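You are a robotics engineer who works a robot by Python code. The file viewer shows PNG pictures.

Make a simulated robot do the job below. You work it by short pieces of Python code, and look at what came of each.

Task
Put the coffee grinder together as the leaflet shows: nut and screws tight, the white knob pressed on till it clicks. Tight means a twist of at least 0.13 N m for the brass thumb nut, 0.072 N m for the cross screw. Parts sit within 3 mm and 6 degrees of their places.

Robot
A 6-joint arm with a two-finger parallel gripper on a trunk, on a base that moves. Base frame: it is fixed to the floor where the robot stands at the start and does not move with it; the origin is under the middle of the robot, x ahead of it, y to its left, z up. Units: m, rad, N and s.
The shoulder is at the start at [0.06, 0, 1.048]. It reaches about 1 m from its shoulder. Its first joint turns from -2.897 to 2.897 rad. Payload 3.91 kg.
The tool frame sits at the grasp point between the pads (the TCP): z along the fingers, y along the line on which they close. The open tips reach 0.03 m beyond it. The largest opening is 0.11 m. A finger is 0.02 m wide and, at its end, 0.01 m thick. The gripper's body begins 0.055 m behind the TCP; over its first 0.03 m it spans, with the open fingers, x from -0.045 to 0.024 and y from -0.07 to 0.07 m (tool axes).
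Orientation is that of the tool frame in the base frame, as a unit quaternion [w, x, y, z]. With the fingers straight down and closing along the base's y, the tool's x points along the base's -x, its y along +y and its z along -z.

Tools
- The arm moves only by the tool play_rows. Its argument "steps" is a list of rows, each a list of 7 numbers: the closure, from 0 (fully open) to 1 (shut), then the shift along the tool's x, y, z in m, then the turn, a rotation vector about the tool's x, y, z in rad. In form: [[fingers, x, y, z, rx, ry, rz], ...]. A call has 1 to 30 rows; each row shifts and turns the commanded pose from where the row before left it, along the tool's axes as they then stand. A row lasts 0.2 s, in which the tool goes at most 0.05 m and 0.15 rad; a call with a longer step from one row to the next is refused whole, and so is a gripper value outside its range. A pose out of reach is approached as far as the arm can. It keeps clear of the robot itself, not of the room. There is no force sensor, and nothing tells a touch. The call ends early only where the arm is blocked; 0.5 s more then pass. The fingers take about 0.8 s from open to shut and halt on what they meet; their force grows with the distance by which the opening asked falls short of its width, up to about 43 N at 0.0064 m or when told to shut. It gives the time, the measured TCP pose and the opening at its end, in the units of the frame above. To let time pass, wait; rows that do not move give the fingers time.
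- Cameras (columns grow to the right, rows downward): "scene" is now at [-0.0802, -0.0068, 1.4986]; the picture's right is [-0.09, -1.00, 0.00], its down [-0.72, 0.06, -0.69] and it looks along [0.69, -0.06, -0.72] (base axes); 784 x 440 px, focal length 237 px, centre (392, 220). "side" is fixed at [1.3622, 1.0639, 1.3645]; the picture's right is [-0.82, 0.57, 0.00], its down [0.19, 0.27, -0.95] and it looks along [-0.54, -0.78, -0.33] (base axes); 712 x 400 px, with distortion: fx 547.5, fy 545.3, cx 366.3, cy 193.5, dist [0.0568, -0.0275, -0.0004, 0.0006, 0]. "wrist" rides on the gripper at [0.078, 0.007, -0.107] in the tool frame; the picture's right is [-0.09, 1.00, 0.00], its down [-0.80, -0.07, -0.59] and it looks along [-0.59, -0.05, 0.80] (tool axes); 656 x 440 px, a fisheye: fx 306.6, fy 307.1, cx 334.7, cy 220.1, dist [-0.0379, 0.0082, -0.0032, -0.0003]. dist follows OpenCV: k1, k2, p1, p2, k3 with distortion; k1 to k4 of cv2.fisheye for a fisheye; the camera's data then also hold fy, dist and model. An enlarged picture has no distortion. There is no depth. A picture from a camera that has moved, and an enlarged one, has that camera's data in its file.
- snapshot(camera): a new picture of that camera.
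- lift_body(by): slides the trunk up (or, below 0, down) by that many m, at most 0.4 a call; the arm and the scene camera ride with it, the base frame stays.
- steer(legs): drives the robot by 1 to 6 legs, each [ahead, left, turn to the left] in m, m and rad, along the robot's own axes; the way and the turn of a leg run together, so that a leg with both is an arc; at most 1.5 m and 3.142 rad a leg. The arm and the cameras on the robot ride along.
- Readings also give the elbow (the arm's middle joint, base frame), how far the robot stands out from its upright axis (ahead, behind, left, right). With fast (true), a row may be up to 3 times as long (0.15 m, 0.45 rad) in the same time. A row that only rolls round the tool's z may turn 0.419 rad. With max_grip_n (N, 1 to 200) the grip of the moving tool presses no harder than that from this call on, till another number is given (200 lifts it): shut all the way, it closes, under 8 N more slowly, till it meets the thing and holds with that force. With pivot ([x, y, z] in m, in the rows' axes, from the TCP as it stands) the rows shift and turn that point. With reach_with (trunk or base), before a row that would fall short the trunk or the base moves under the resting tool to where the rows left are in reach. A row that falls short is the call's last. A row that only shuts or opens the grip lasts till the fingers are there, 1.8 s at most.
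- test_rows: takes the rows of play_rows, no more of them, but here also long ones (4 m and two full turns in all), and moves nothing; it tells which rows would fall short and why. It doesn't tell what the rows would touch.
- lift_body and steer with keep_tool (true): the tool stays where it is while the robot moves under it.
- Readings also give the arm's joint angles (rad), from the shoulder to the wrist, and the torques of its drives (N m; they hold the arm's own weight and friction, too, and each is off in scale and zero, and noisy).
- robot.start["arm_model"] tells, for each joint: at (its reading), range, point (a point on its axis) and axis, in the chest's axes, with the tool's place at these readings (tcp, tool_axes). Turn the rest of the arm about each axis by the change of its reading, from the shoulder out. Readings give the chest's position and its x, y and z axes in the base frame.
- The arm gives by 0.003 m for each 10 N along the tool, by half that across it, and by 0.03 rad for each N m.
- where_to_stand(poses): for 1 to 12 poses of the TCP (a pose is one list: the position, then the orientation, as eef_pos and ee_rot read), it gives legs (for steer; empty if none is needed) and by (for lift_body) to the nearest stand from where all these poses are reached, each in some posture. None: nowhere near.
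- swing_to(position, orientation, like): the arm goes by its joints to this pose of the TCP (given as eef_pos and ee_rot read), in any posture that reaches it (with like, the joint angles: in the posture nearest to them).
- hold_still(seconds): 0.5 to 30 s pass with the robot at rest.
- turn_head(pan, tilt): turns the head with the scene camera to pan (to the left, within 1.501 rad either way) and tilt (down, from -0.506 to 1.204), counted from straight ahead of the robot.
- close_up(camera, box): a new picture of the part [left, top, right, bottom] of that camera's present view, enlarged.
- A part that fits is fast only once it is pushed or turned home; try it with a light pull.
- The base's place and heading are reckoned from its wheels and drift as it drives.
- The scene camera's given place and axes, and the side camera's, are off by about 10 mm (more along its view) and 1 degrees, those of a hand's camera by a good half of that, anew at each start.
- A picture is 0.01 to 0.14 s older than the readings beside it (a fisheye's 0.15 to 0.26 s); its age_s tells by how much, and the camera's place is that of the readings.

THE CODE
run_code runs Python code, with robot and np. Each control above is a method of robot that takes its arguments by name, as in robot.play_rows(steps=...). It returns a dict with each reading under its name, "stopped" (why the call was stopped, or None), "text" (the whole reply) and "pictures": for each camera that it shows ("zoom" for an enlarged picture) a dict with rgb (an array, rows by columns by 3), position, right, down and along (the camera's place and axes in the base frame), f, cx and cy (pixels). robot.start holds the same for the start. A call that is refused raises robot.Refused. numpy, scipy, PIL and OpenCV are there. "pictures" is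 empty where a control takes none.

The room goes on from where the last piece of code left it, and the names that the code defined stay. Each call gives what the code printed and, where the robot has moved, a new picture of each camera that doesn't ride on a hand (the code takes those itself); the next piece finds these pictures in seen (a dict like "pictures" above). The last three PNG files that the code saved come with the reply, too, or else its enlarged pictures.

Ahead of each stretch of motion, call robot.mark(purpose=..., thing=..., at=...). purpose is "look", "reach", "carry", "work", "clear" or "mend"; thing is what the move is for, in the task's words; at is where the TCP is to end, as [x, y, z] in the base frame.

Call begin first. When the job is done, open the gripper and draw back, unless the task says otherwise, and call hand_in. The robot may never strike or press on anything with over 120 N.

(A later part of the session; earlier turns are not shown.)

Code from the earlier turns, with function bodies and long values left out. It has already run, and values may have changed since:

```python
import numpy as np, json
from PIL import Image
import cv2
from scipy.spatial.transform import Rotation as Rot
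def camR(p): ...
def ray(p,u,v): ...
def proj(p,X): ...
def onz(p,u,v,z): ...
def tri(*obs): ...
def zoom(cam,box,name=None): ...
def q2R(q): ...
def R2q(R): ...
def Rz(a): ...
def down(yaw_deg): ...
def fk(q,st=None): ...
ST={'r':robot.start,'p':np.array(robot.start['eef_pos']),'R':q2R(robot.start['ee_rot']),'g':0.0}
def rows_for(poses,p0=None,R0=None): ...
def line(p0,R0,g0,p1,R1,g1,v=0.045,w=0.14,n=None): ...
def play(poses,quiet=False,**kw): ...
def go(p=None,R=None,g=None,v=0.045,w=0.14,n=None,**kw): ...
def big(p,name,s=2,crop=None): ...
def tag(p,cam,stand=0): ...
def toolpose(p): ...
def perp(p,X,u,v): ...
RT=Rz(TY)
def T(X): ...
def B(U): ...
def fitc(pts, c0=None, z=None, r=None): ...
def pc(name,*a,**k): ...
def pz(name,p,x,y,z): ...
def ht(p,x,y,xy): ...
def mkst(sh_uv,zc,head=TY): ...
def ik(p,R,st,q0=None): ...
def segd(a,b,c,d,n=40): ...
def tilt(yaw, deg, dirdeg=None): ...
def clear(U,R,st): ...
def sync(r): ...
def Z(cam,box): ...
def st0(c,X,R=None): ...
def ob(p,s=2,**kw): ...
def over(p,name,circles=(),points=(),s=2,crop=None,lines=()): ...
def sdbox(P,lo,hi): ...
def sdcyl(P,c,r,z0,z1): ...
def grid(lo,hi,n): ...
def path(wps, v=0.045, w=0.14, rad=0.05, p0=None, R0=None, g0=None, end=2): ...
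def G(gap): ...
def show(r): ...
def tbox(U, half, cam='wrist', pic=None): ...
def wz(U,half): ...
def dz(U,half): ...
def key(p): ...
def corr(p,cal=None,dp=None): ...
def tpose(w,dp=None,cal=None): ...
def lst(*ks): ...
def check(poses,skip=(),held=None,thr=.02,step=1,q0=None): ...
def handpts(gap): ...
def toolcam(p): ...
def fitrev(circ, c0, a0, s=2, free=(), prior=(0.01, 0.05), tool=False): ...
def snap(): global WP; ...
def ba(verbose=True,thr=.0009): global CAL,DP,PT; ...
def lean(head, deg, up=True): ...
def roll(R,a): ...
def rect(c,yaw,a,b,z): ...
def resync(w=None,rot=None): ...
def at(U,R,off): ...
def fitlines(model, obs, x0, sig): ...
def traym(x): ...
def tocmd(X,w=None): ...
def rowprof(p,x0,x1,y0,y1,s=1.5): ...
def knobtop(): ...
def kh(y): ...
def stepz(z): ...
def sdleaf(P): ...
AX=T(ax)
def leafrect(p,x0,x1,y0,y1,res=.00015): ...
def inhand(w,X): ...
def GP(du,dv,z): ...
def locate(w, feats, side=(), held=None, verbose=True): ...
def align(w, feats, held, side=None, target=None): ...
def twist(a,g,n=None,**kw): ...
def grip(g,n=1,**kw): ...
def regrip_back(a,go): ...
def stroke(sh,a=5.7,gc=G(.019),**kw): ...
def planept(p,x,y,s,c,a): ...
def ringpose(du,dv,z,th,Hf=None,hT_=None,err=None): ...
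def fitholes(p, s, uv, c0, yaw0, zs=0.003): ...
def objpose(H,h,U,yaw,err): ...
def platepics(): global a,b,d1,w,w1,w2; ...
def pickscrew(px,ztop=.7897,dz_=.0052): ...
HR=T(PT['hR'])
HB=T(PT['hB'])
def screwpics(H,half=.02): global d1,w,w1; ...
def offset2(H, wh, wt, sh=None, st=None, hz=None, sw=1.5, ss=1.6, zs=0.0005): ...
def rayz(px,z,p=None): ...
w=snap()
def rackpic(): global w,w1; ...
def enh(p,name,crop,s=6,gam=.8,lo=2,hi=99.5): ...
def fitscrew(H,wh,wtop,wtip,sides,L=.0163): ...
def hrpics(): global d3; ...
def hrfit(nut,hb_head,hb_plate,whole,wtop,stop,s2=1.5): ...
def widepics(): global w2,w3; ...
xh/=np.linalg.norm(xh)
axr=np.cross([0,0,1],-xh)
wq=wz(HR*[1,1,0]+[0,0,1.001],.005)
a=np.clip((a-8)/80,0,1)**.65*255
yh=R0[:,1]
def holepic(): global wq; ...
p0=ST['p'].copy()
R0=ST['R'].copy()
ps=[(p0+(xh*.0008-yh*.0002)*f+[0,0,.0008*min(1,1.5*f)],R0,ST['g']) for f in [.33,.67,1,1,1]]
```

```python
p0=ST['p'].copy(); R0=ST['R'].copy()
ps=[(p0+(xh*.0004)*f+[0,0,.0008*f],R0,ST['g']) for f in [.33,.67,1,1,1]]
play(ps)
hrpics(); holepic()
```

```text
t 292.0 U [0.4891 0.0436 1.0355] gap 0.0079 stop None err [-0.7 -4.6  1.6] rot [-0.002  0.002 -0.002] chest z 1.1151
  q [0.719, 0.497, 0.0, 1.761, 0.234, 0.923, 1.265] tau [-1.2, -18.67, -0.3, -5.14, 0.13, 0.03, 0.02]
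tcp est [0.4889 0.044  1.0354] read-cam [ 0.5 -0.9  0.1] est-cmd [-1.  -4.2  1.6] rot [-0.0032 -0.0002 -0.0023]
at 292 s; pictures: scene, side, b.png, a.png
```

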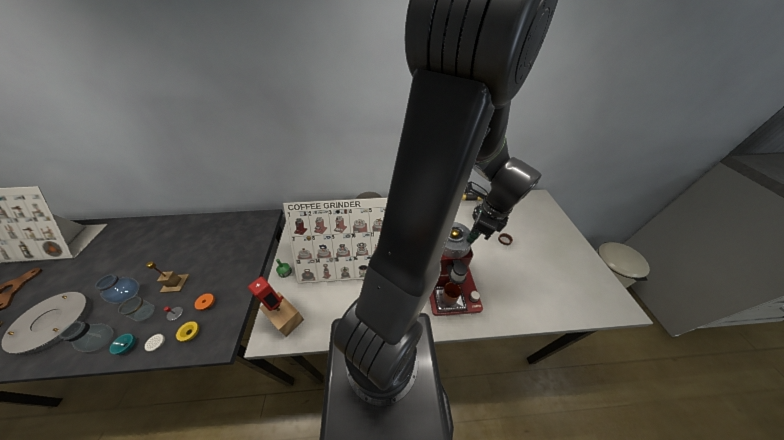

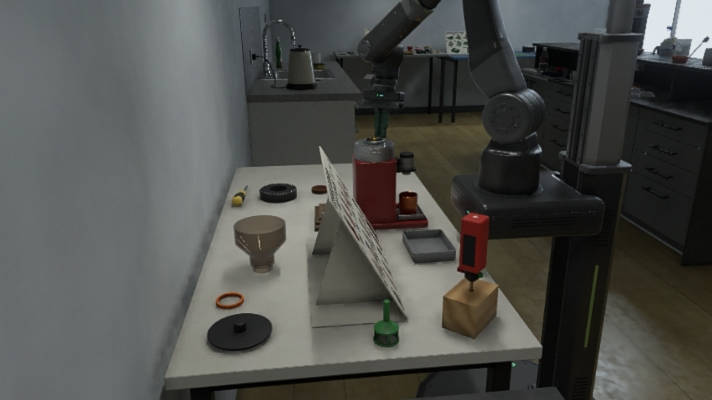

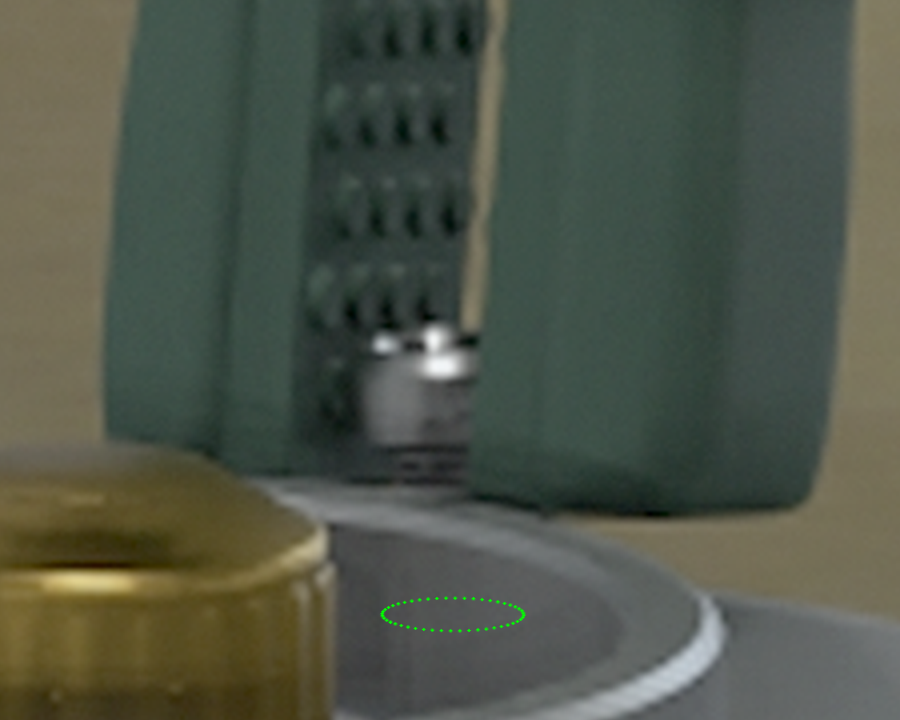

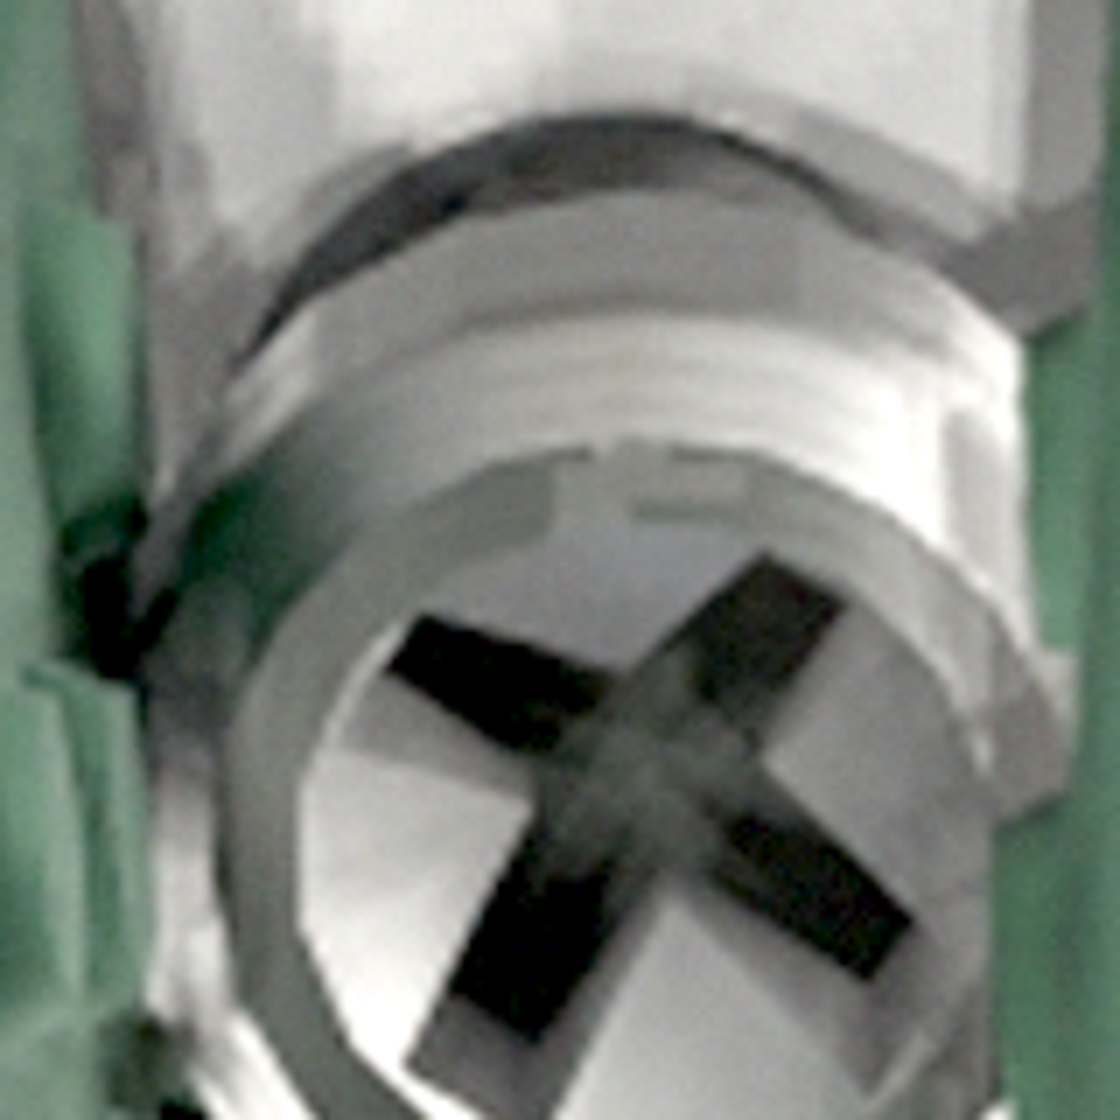

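```python
p0=ST['p'].copy(); R0=ST['R'].copy()
ps=[(p0+(-yh*.0011-xh*.0003)*f+[0,0,-.0004*f],R0,ST['g']) for f in [.25,.5,.75,1,1,1]]
play(ps)
hrpics(); holepic()
```

```text
t 293.3 U [0.4891 0.044  1.0355] gap 0.0079 stop None err [ 0.4 -4.5  2. ] rot [-0.001 -0.002 -0.002] chest z 1.1152
  q [0.721, 0.497, 0.0, 1.763, 0.239, 0.922, 1.262] tau [-0.47, -17.27, -0.5, -3.96, -0.2, 0.28, 0.02]
tcp est [0.4885 0.044  1.0358] read-cam [ 1.2  0.  -0.5] est-cmd [-0.2 -4.5  2.3] rot [-0.0028 -0.0036 -0.0053]
at 293 s; pictures: scene, side, b.png, a.png
```

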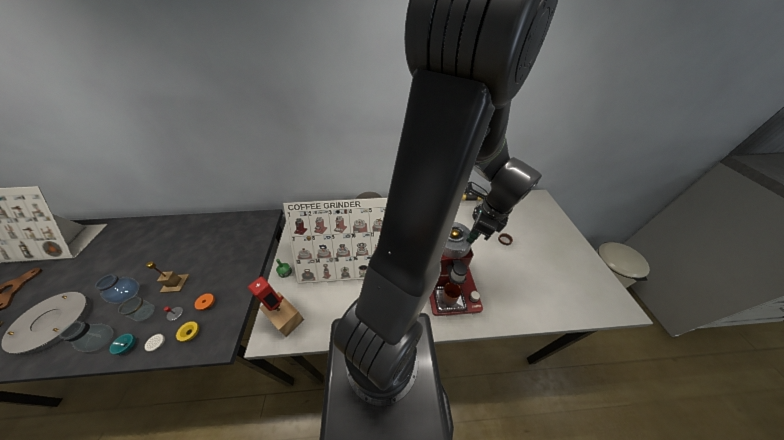

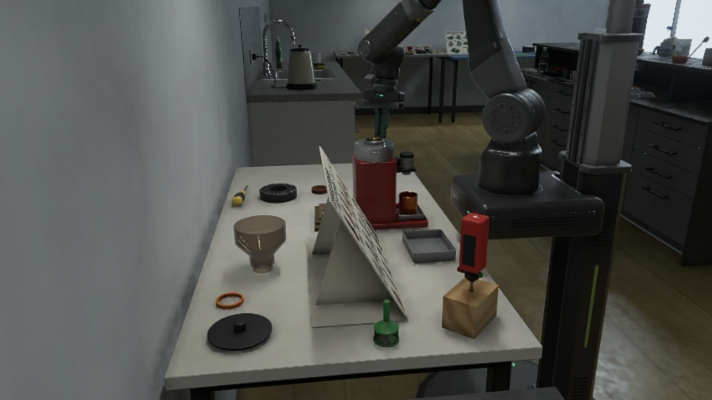

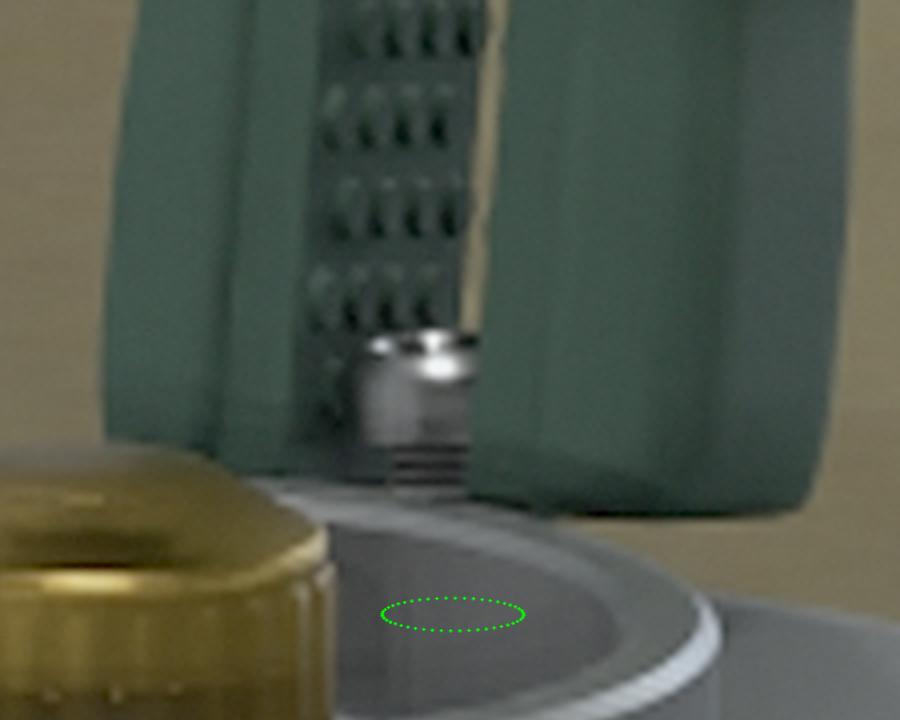

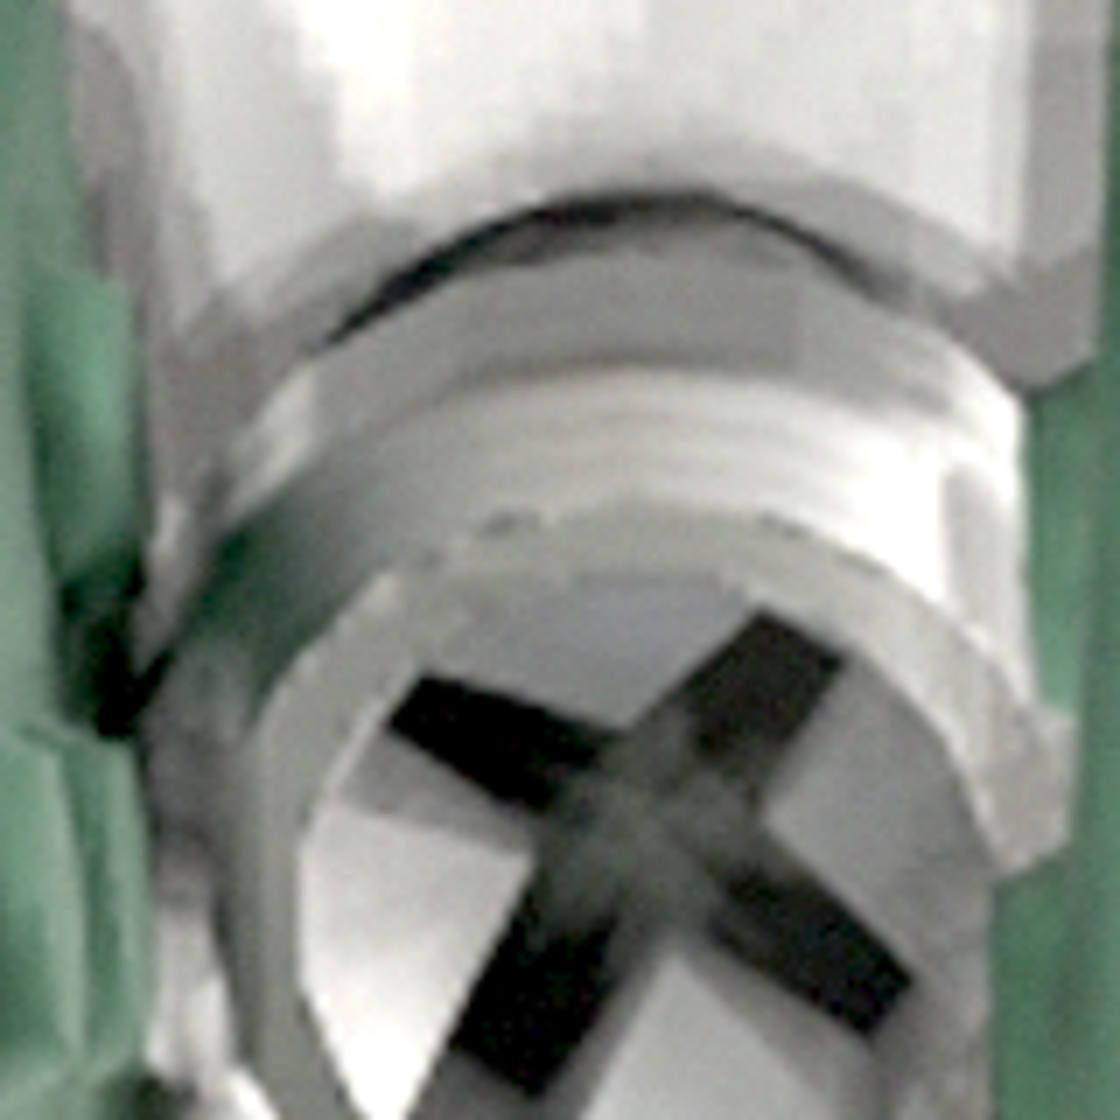

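```python
p0=ST['p'].copy(); R0=ST['R'].copy()
hd=p0+R0@[.0024,0,.027]
ps=[]
for f in [.2,.4,.6,.8,1,1,1]:
    Q=Rot.from_rotvec(axr*np.radians(3)*f).as_matrix()
    ps.append((hd+Q@(p0-hd)+[0,0,.0003*f],Q@R0,ST['g']))
play(ps)
hrpics(); holepic()
```

```text
t 294.8 U [0.4874 0.0432 1.036 ] gap 0.0079 stop None err [-0.6 -4.2  2.7] rot [-0.004  0.001 -0.002] chest z 1.1152
  q [0.749, 0.51, 0.0, 1.744, 0.288, 0.953, 1.208] tau [-1.02, -18.26, -0.28, -4.29, 0.03, 0.12, 0.02]
tcp est [0.4875 0.0428 1.0358] read-cam [-0.3  1.   0.4] est-cmd [-0.5 -4.6  2.5] rot [-0.0047  0.0033 -0.0053]
at 295 s; pictures: scene, side, b.png, a.png
```

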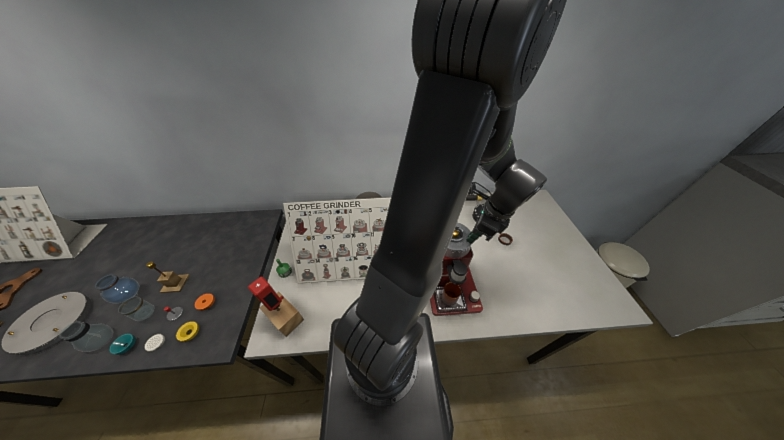

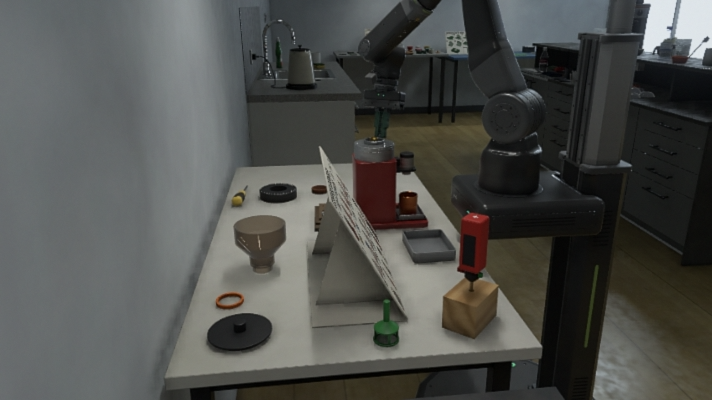

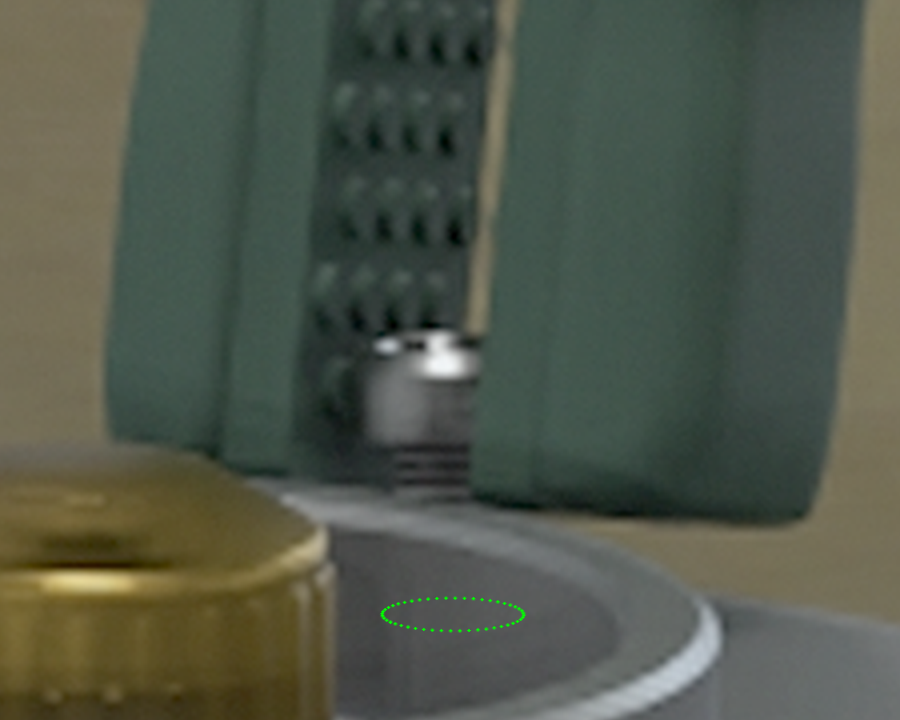

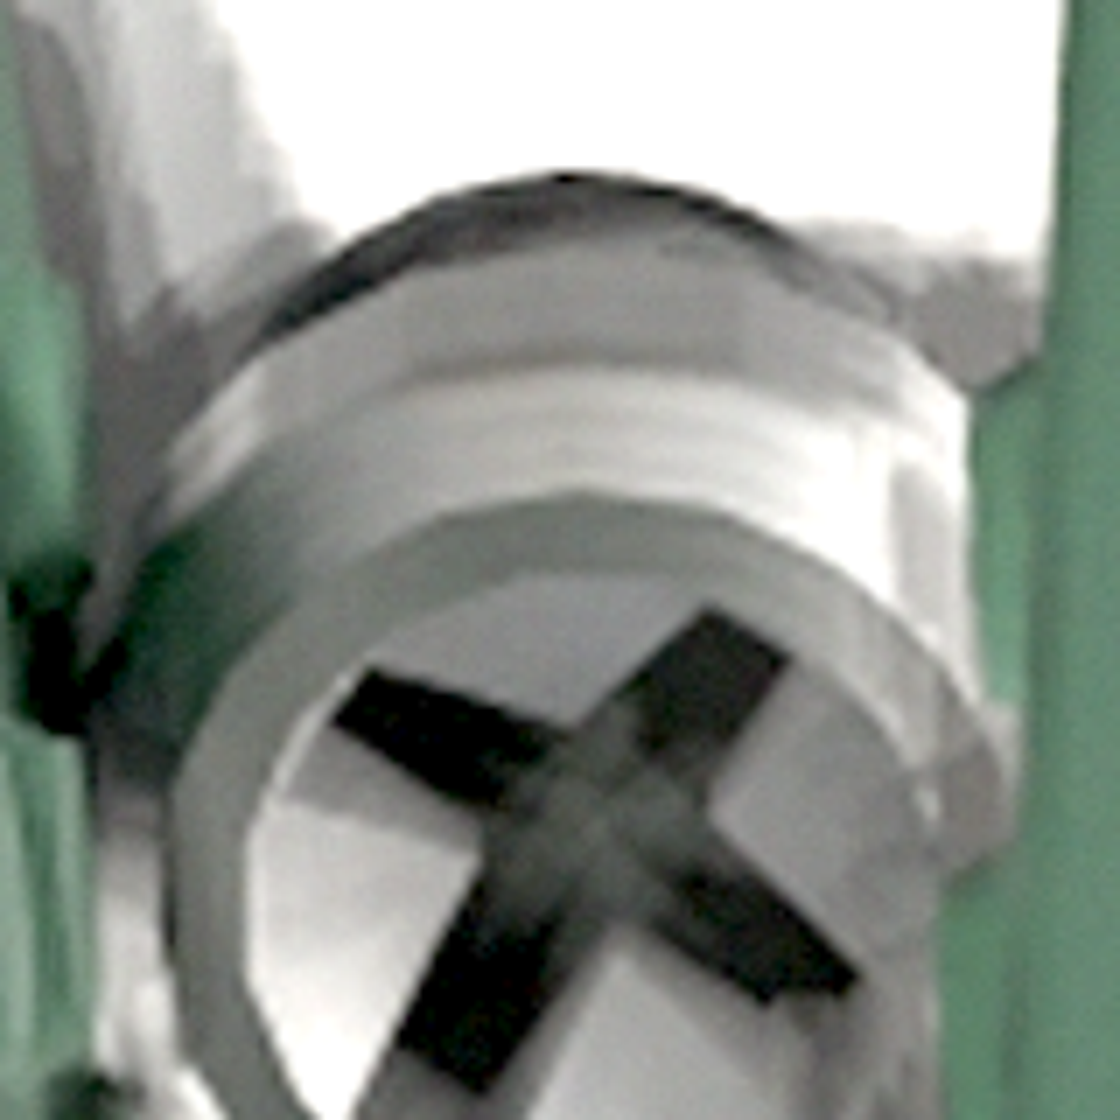

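```python
def rect(p,C,z,half,n=800):
    q=corr(p); g=(np.arange(n)-n/2+.5)*2*half/n
    # picture up = tool x (58 deg), right = tool y
    ex=np.array([np.cos(np.radians(-32)),np.sin(np.radians(-32)),0]); ey=np.array([np.cos(np.radians(58)),np.sin(np.radians(58)),0])
    P=np.array([C[0],C[1],z])+g[None,:,None]*ex-g[:,None,None]*ey
    uv=proj(q,(P.reshape(-1,3))@RT.T).reshape(n,n,2).astype(np.float32)
    return cv2.remap(p['rgb'],uv[...,0]-.5,uv[...,1]-.5,cv2.INTER_CUBIC)
print(B(np.array([1,0,0.])),np.array([1,0,0.])@RT.T)
wB=wz(HB*[1,1,0]+[0,0,1.0],.006); wC=wz(AX+[0,0,.014],.031); wN=wz(AX+[0,0,.018],.012)
r1=rect(wB,HB,.9954,.005); r2=rect(wB,HB,1.0,.005)
Image.fromarray(np.hstack([r1,r2])).save('a.png')
Image.fromarray((255*(rect(wC,AX,1.0095,.032,1280)/255)**.7).astype(np.uint8)).save('b.png')
print(T(corr(w)['position']))
```

```text
[ 0.887  -0.4617  0.    ] [ 0.887  -0.4617  0.    ]
[0.5225 0.072  1.153 ]
at 295 s; pictures: a.png, b.png
```

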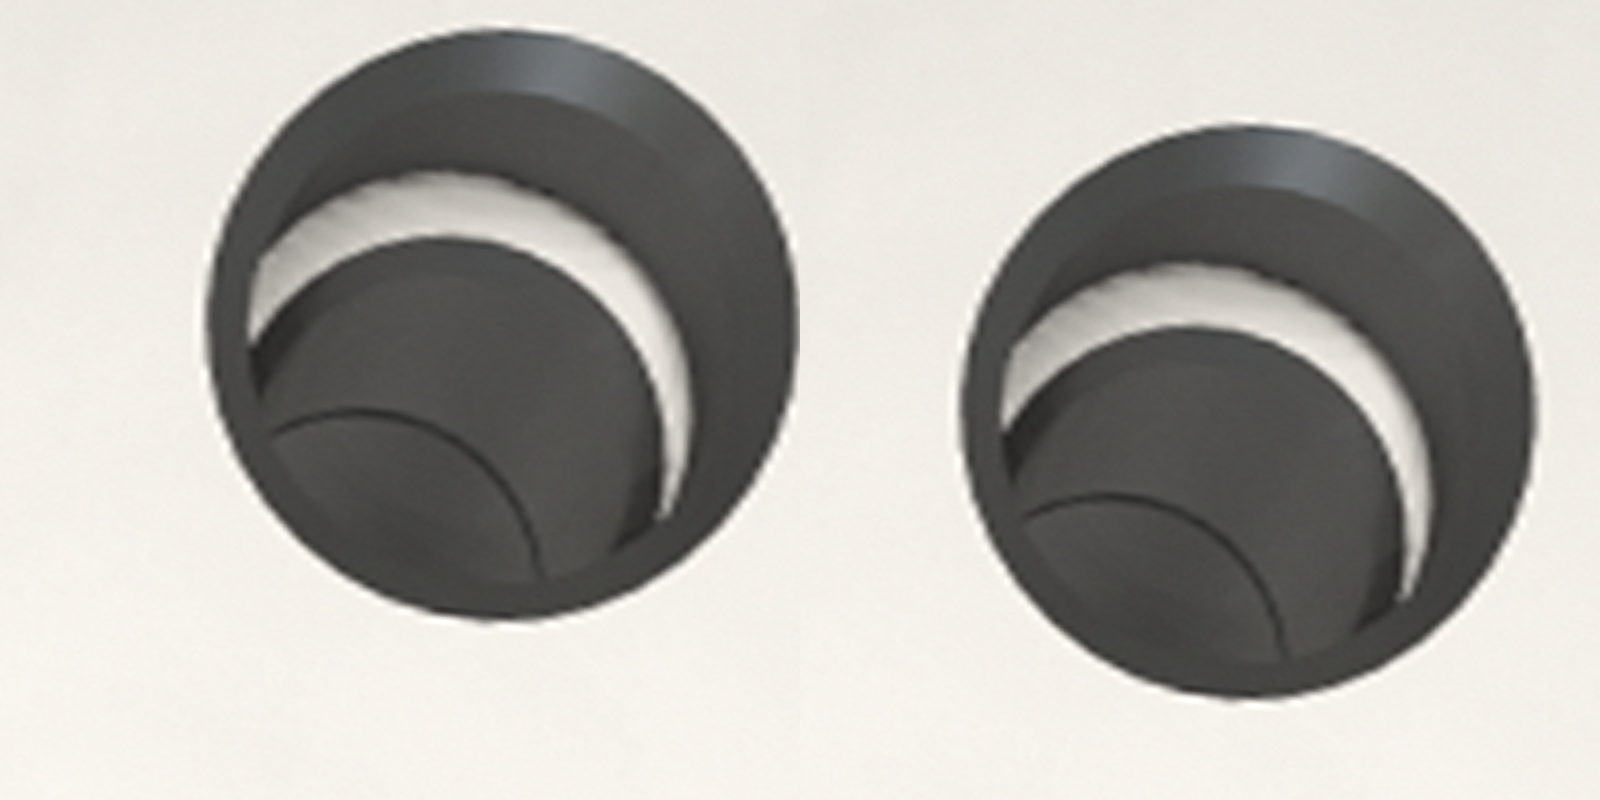

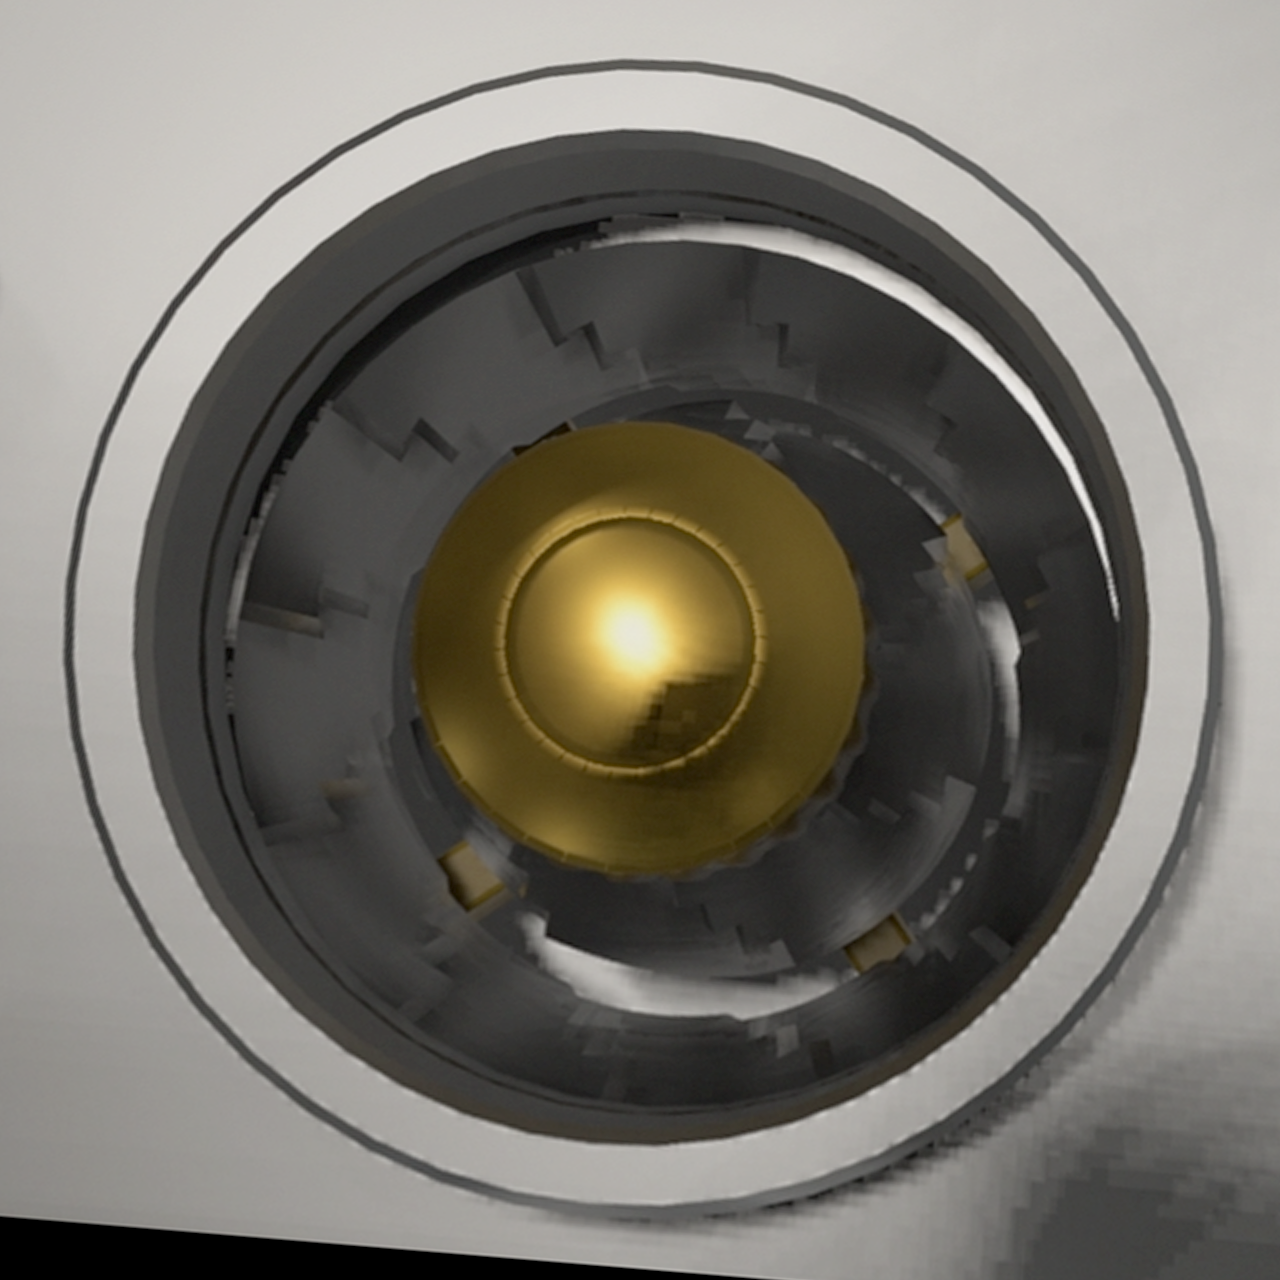

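```python
r1=rect(wq,HR,1.0,.006,960); r2=rect(wq,HR,1.0132,.006,960)
im=(255*np.clip((np.hstack([r1,r2]).astype(float)-8)/110,0,1)**.7).astype(np.uint8)
for k in (480,1440): cv2.drawMarker(im,(k,480),(255,0,255),cv2.MARKER_CROSS,20,1)
Image.fromarray(im).save('a.png')
d4=dz(HR*[1,1,0]+[0,0,1.010],.004); print(d4['f'],d4['rgb'].shape)
uv=proj(corr(d4),B(HR*[1,1,0]+[0,0,1.010]))[0]; print(uv)
x0,y0=int(uv[0])-45,int(uv[1])-45
a=d4['rgb'][y0:y0+90,x0:x0+90].astype(float)
Image.fromarray((255*np.clip(a/140,0,1)**.6).astype(np.uint8)).resize((900,900),Image.BICUBIC).save('b.png')
```

```text
8405.0 (398, 712, 3)
[335.3004 177.4916]
at 295 s; pictures: a.png, b.png
```

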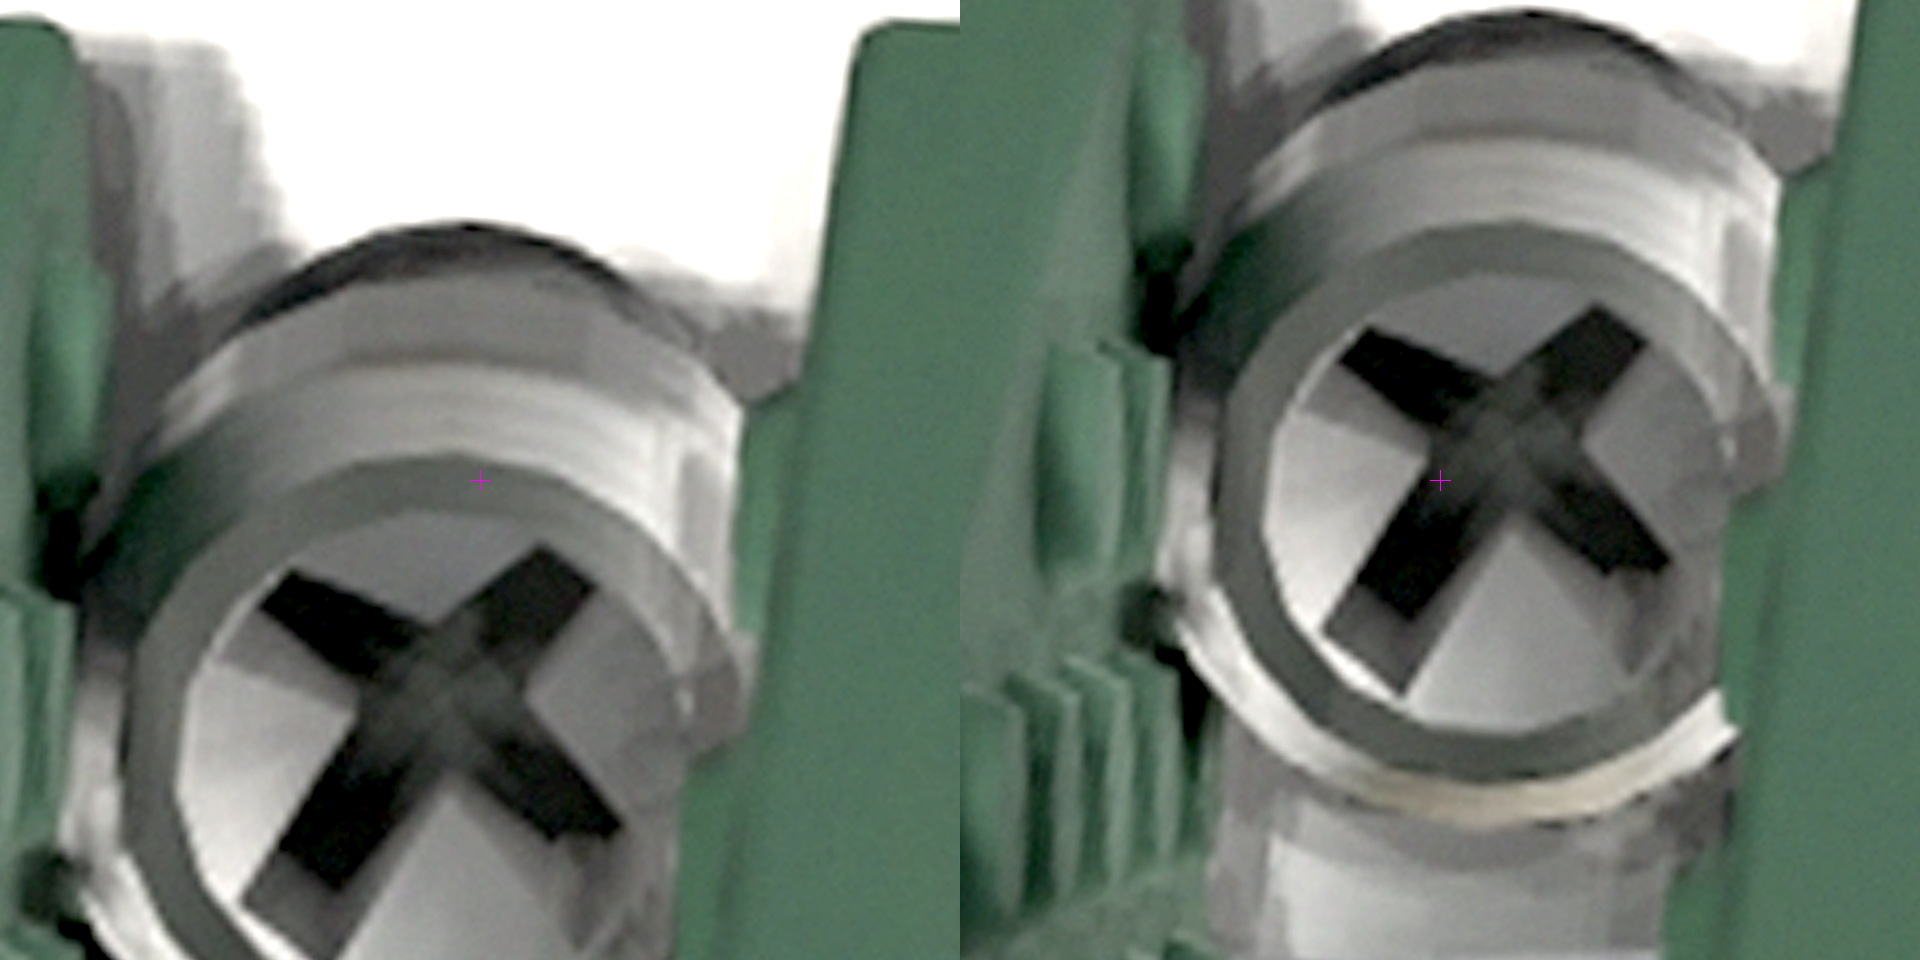

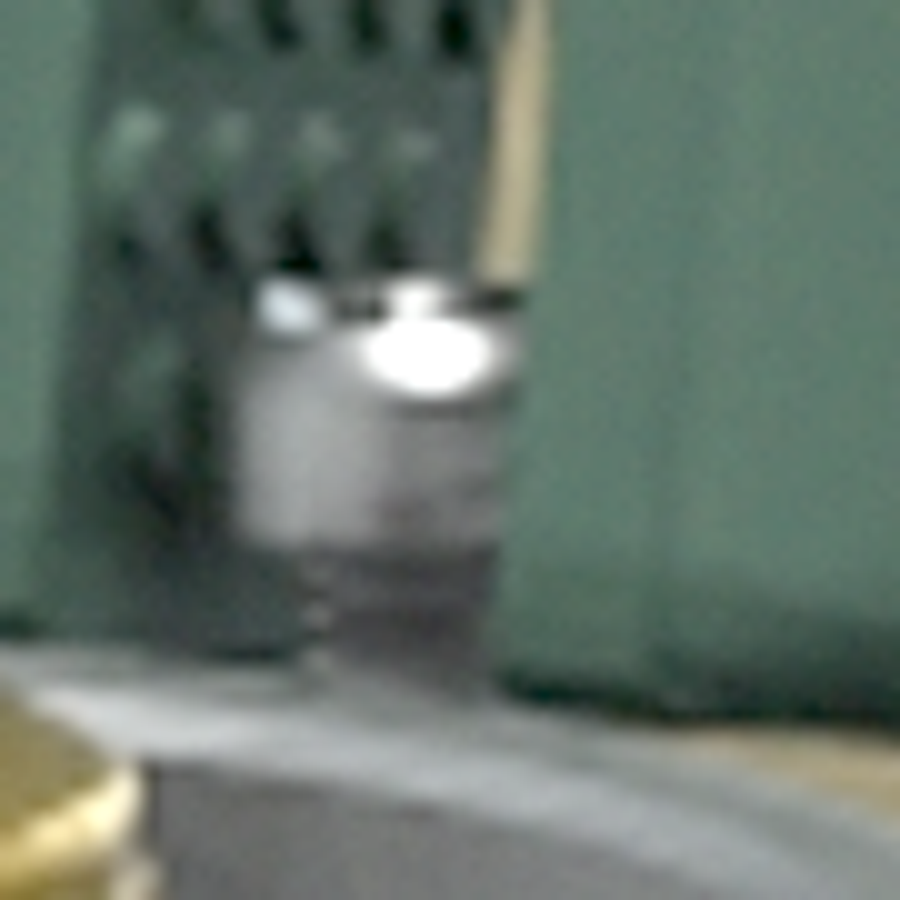

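```python
p0=ST['p'].copy(); R0=ST['R'].copy()
hd=p0+R0@[.0024,0,.027]
ay=np.cross([0,0,1],-yh)  # top goes toward -y, tip toward +y
ps=[]
for f in list(np.linspace(.15,1,9))+[1,1]:
    Q=Rot.from_rotvec((-axr*np.radians(2)+ay*np.radians(2.5))*f).as_matrix()
    ps.append((hd+Q@(p0-hd)+(-xh*.0019+yh*.0003)*f,Q@R0,ST['g']))
play(ps)
def allpics():
    global wB,wC
    hrpics(); holepic()
    wB=wz(HB*[1,1,0]+[0,0,1.0],.006); wC=wz(AX+[0,0,.014],.031)
    r1=rect(wB,HB,.9954,.005,640); r2=rect(wq,HR,1.0,.005,640); r3=rect(wq,HR,1.0132,.005,640)
    e=lambda r:(255*np.clip((r.astype(float)-8)/110,0,1)**.7).astype(np.uint8)
    Image.fromarray(np.hstack([r1,e(r2),e(r3)])).save('c.png')
allpics()
```

```text
t 297.1 U [0.4853 0.0436 1.0334] gap 0.0079 stop None err [-1.5 -3.4 -0.2] rot [ 0.001 -0.003 -0.002] chest z 1.1151
  q [0.74, 0.485, 0.0, 1.78, 0.281, 0.888, 1.208] tau [0.12, -18.21, -0.18, -5.03, -0.71, 0.12, 0.03]
tcp est [0.485  0.0436 1.0343] read-cam [ 0.6  0.  -1.9] est-cmd [-1.8 -3.4  0.7] rot [-0.0005 -0.004  -0.006 ]
at 297 s; pictures: scene, side, b.png, a.png, c.png
```

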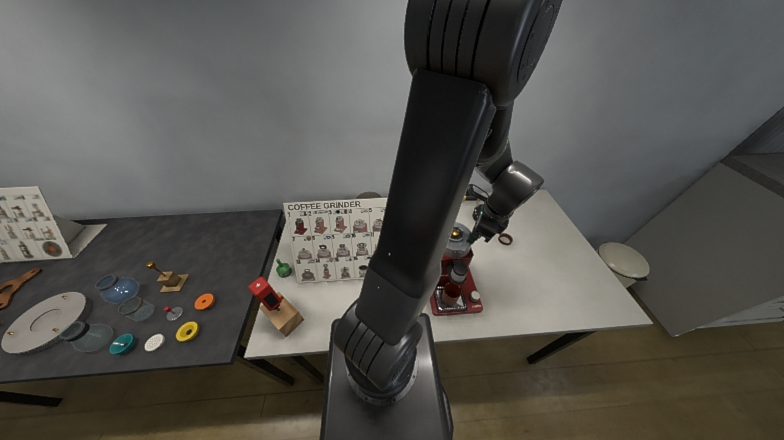

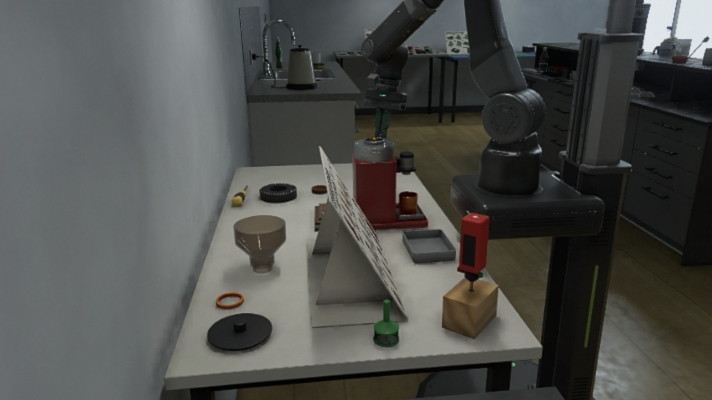

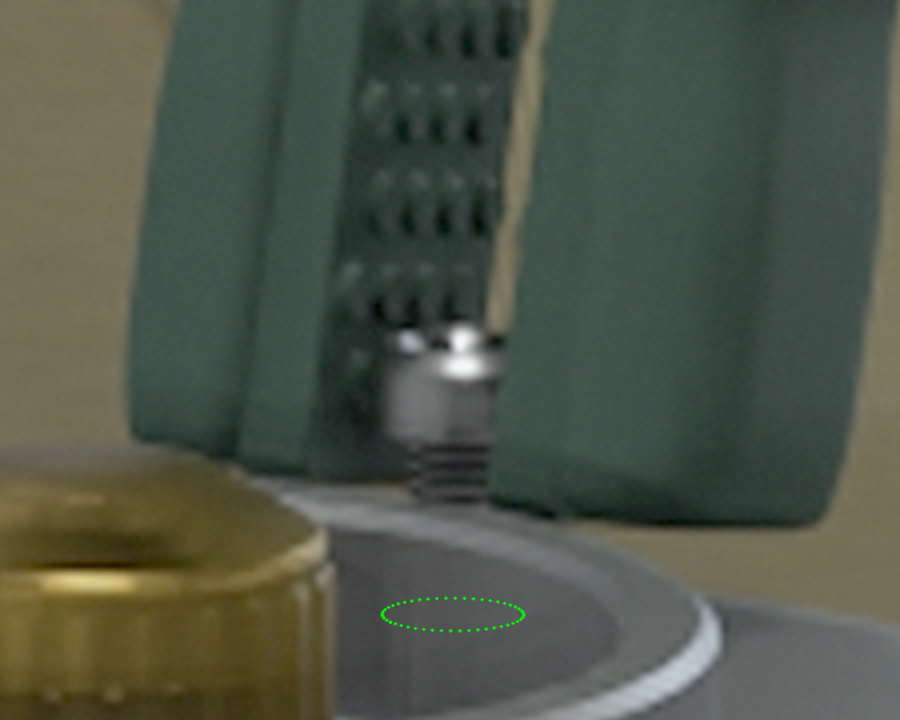

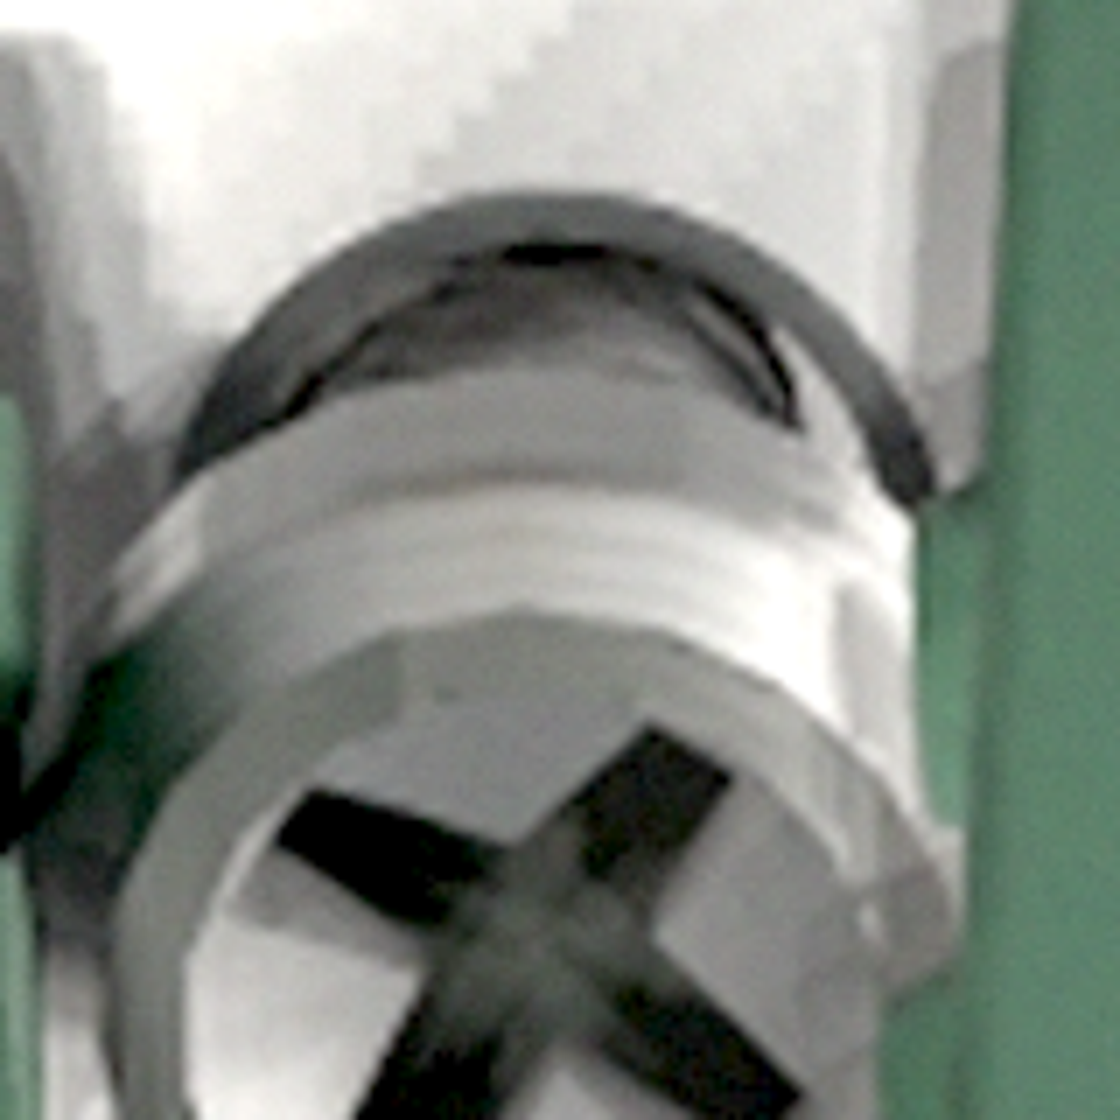

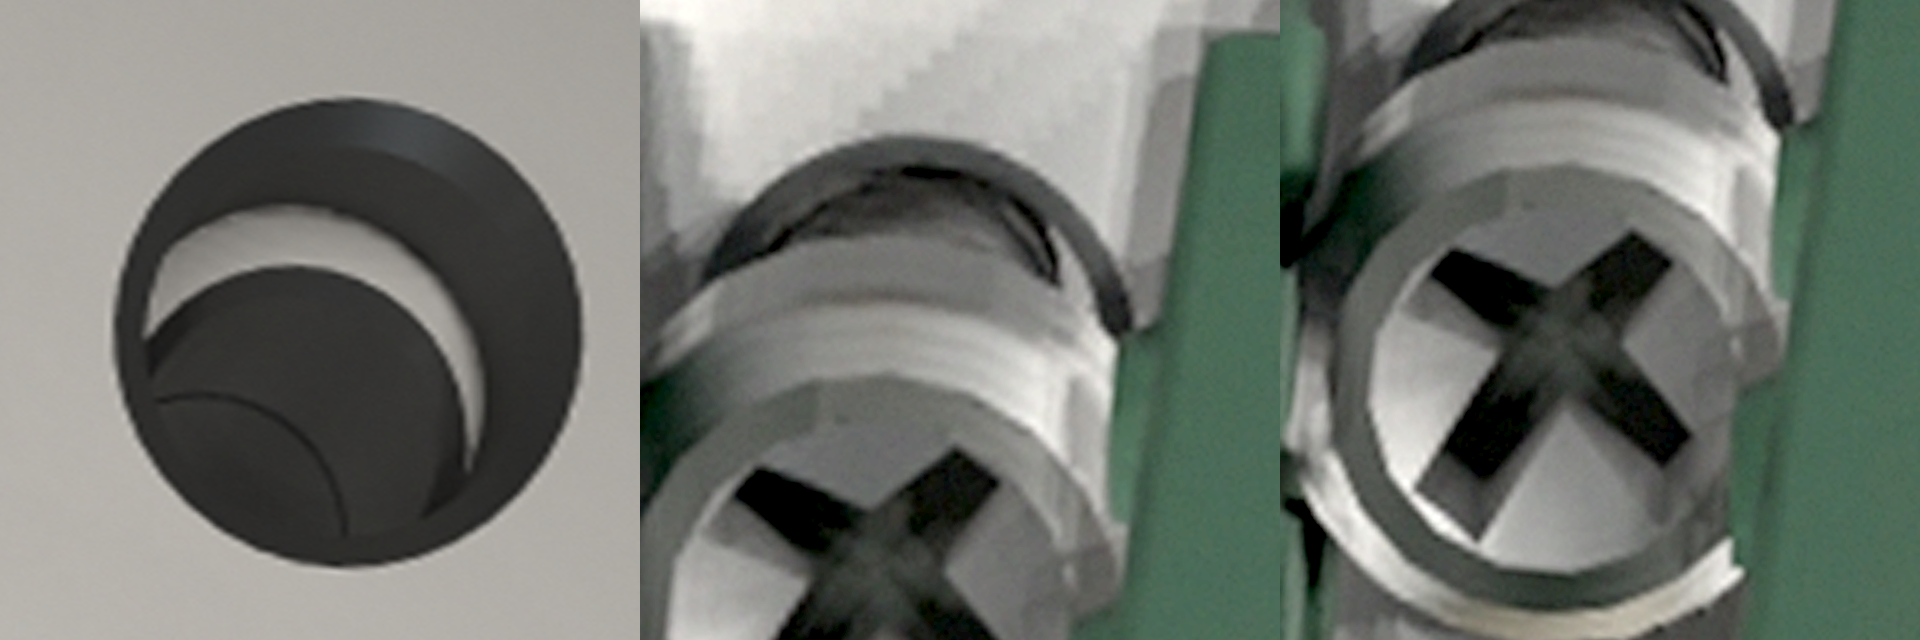

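```python
p0=ST['p'].copy(); R0=ST['R'].copy()
play([(p0+[0,0,-.0025*f]+(xh*.0003+yh*.0002)*f,R0,ST['g']) for f in [.33,.67,1,1]])
allpics()
```

```text
t 298.0 U [0.4851 0.0435 1.0333] gap 0.0079 stop None err [-2.  -3.6  2.2] rot [-0.001 -0.005 -0.005] chest z 1.1153
  q [0.742, 0.485, 0.0, 1.78, 0.284, 0.887, 1.204] tau [0.46, -13.17, -0.25, -2.59, -0.62, 0.01, -0.03]
tcp est [0.4854 0.0441 1.0341] read-cam [-0.7 -1.1 -1.5] est-cmd [-1.7 -3.1  3. ] rot [ 0.0009 -0.0069 -0.0063]
at 298 s; pictures: scene, side, b.png, a.png, c.png
```

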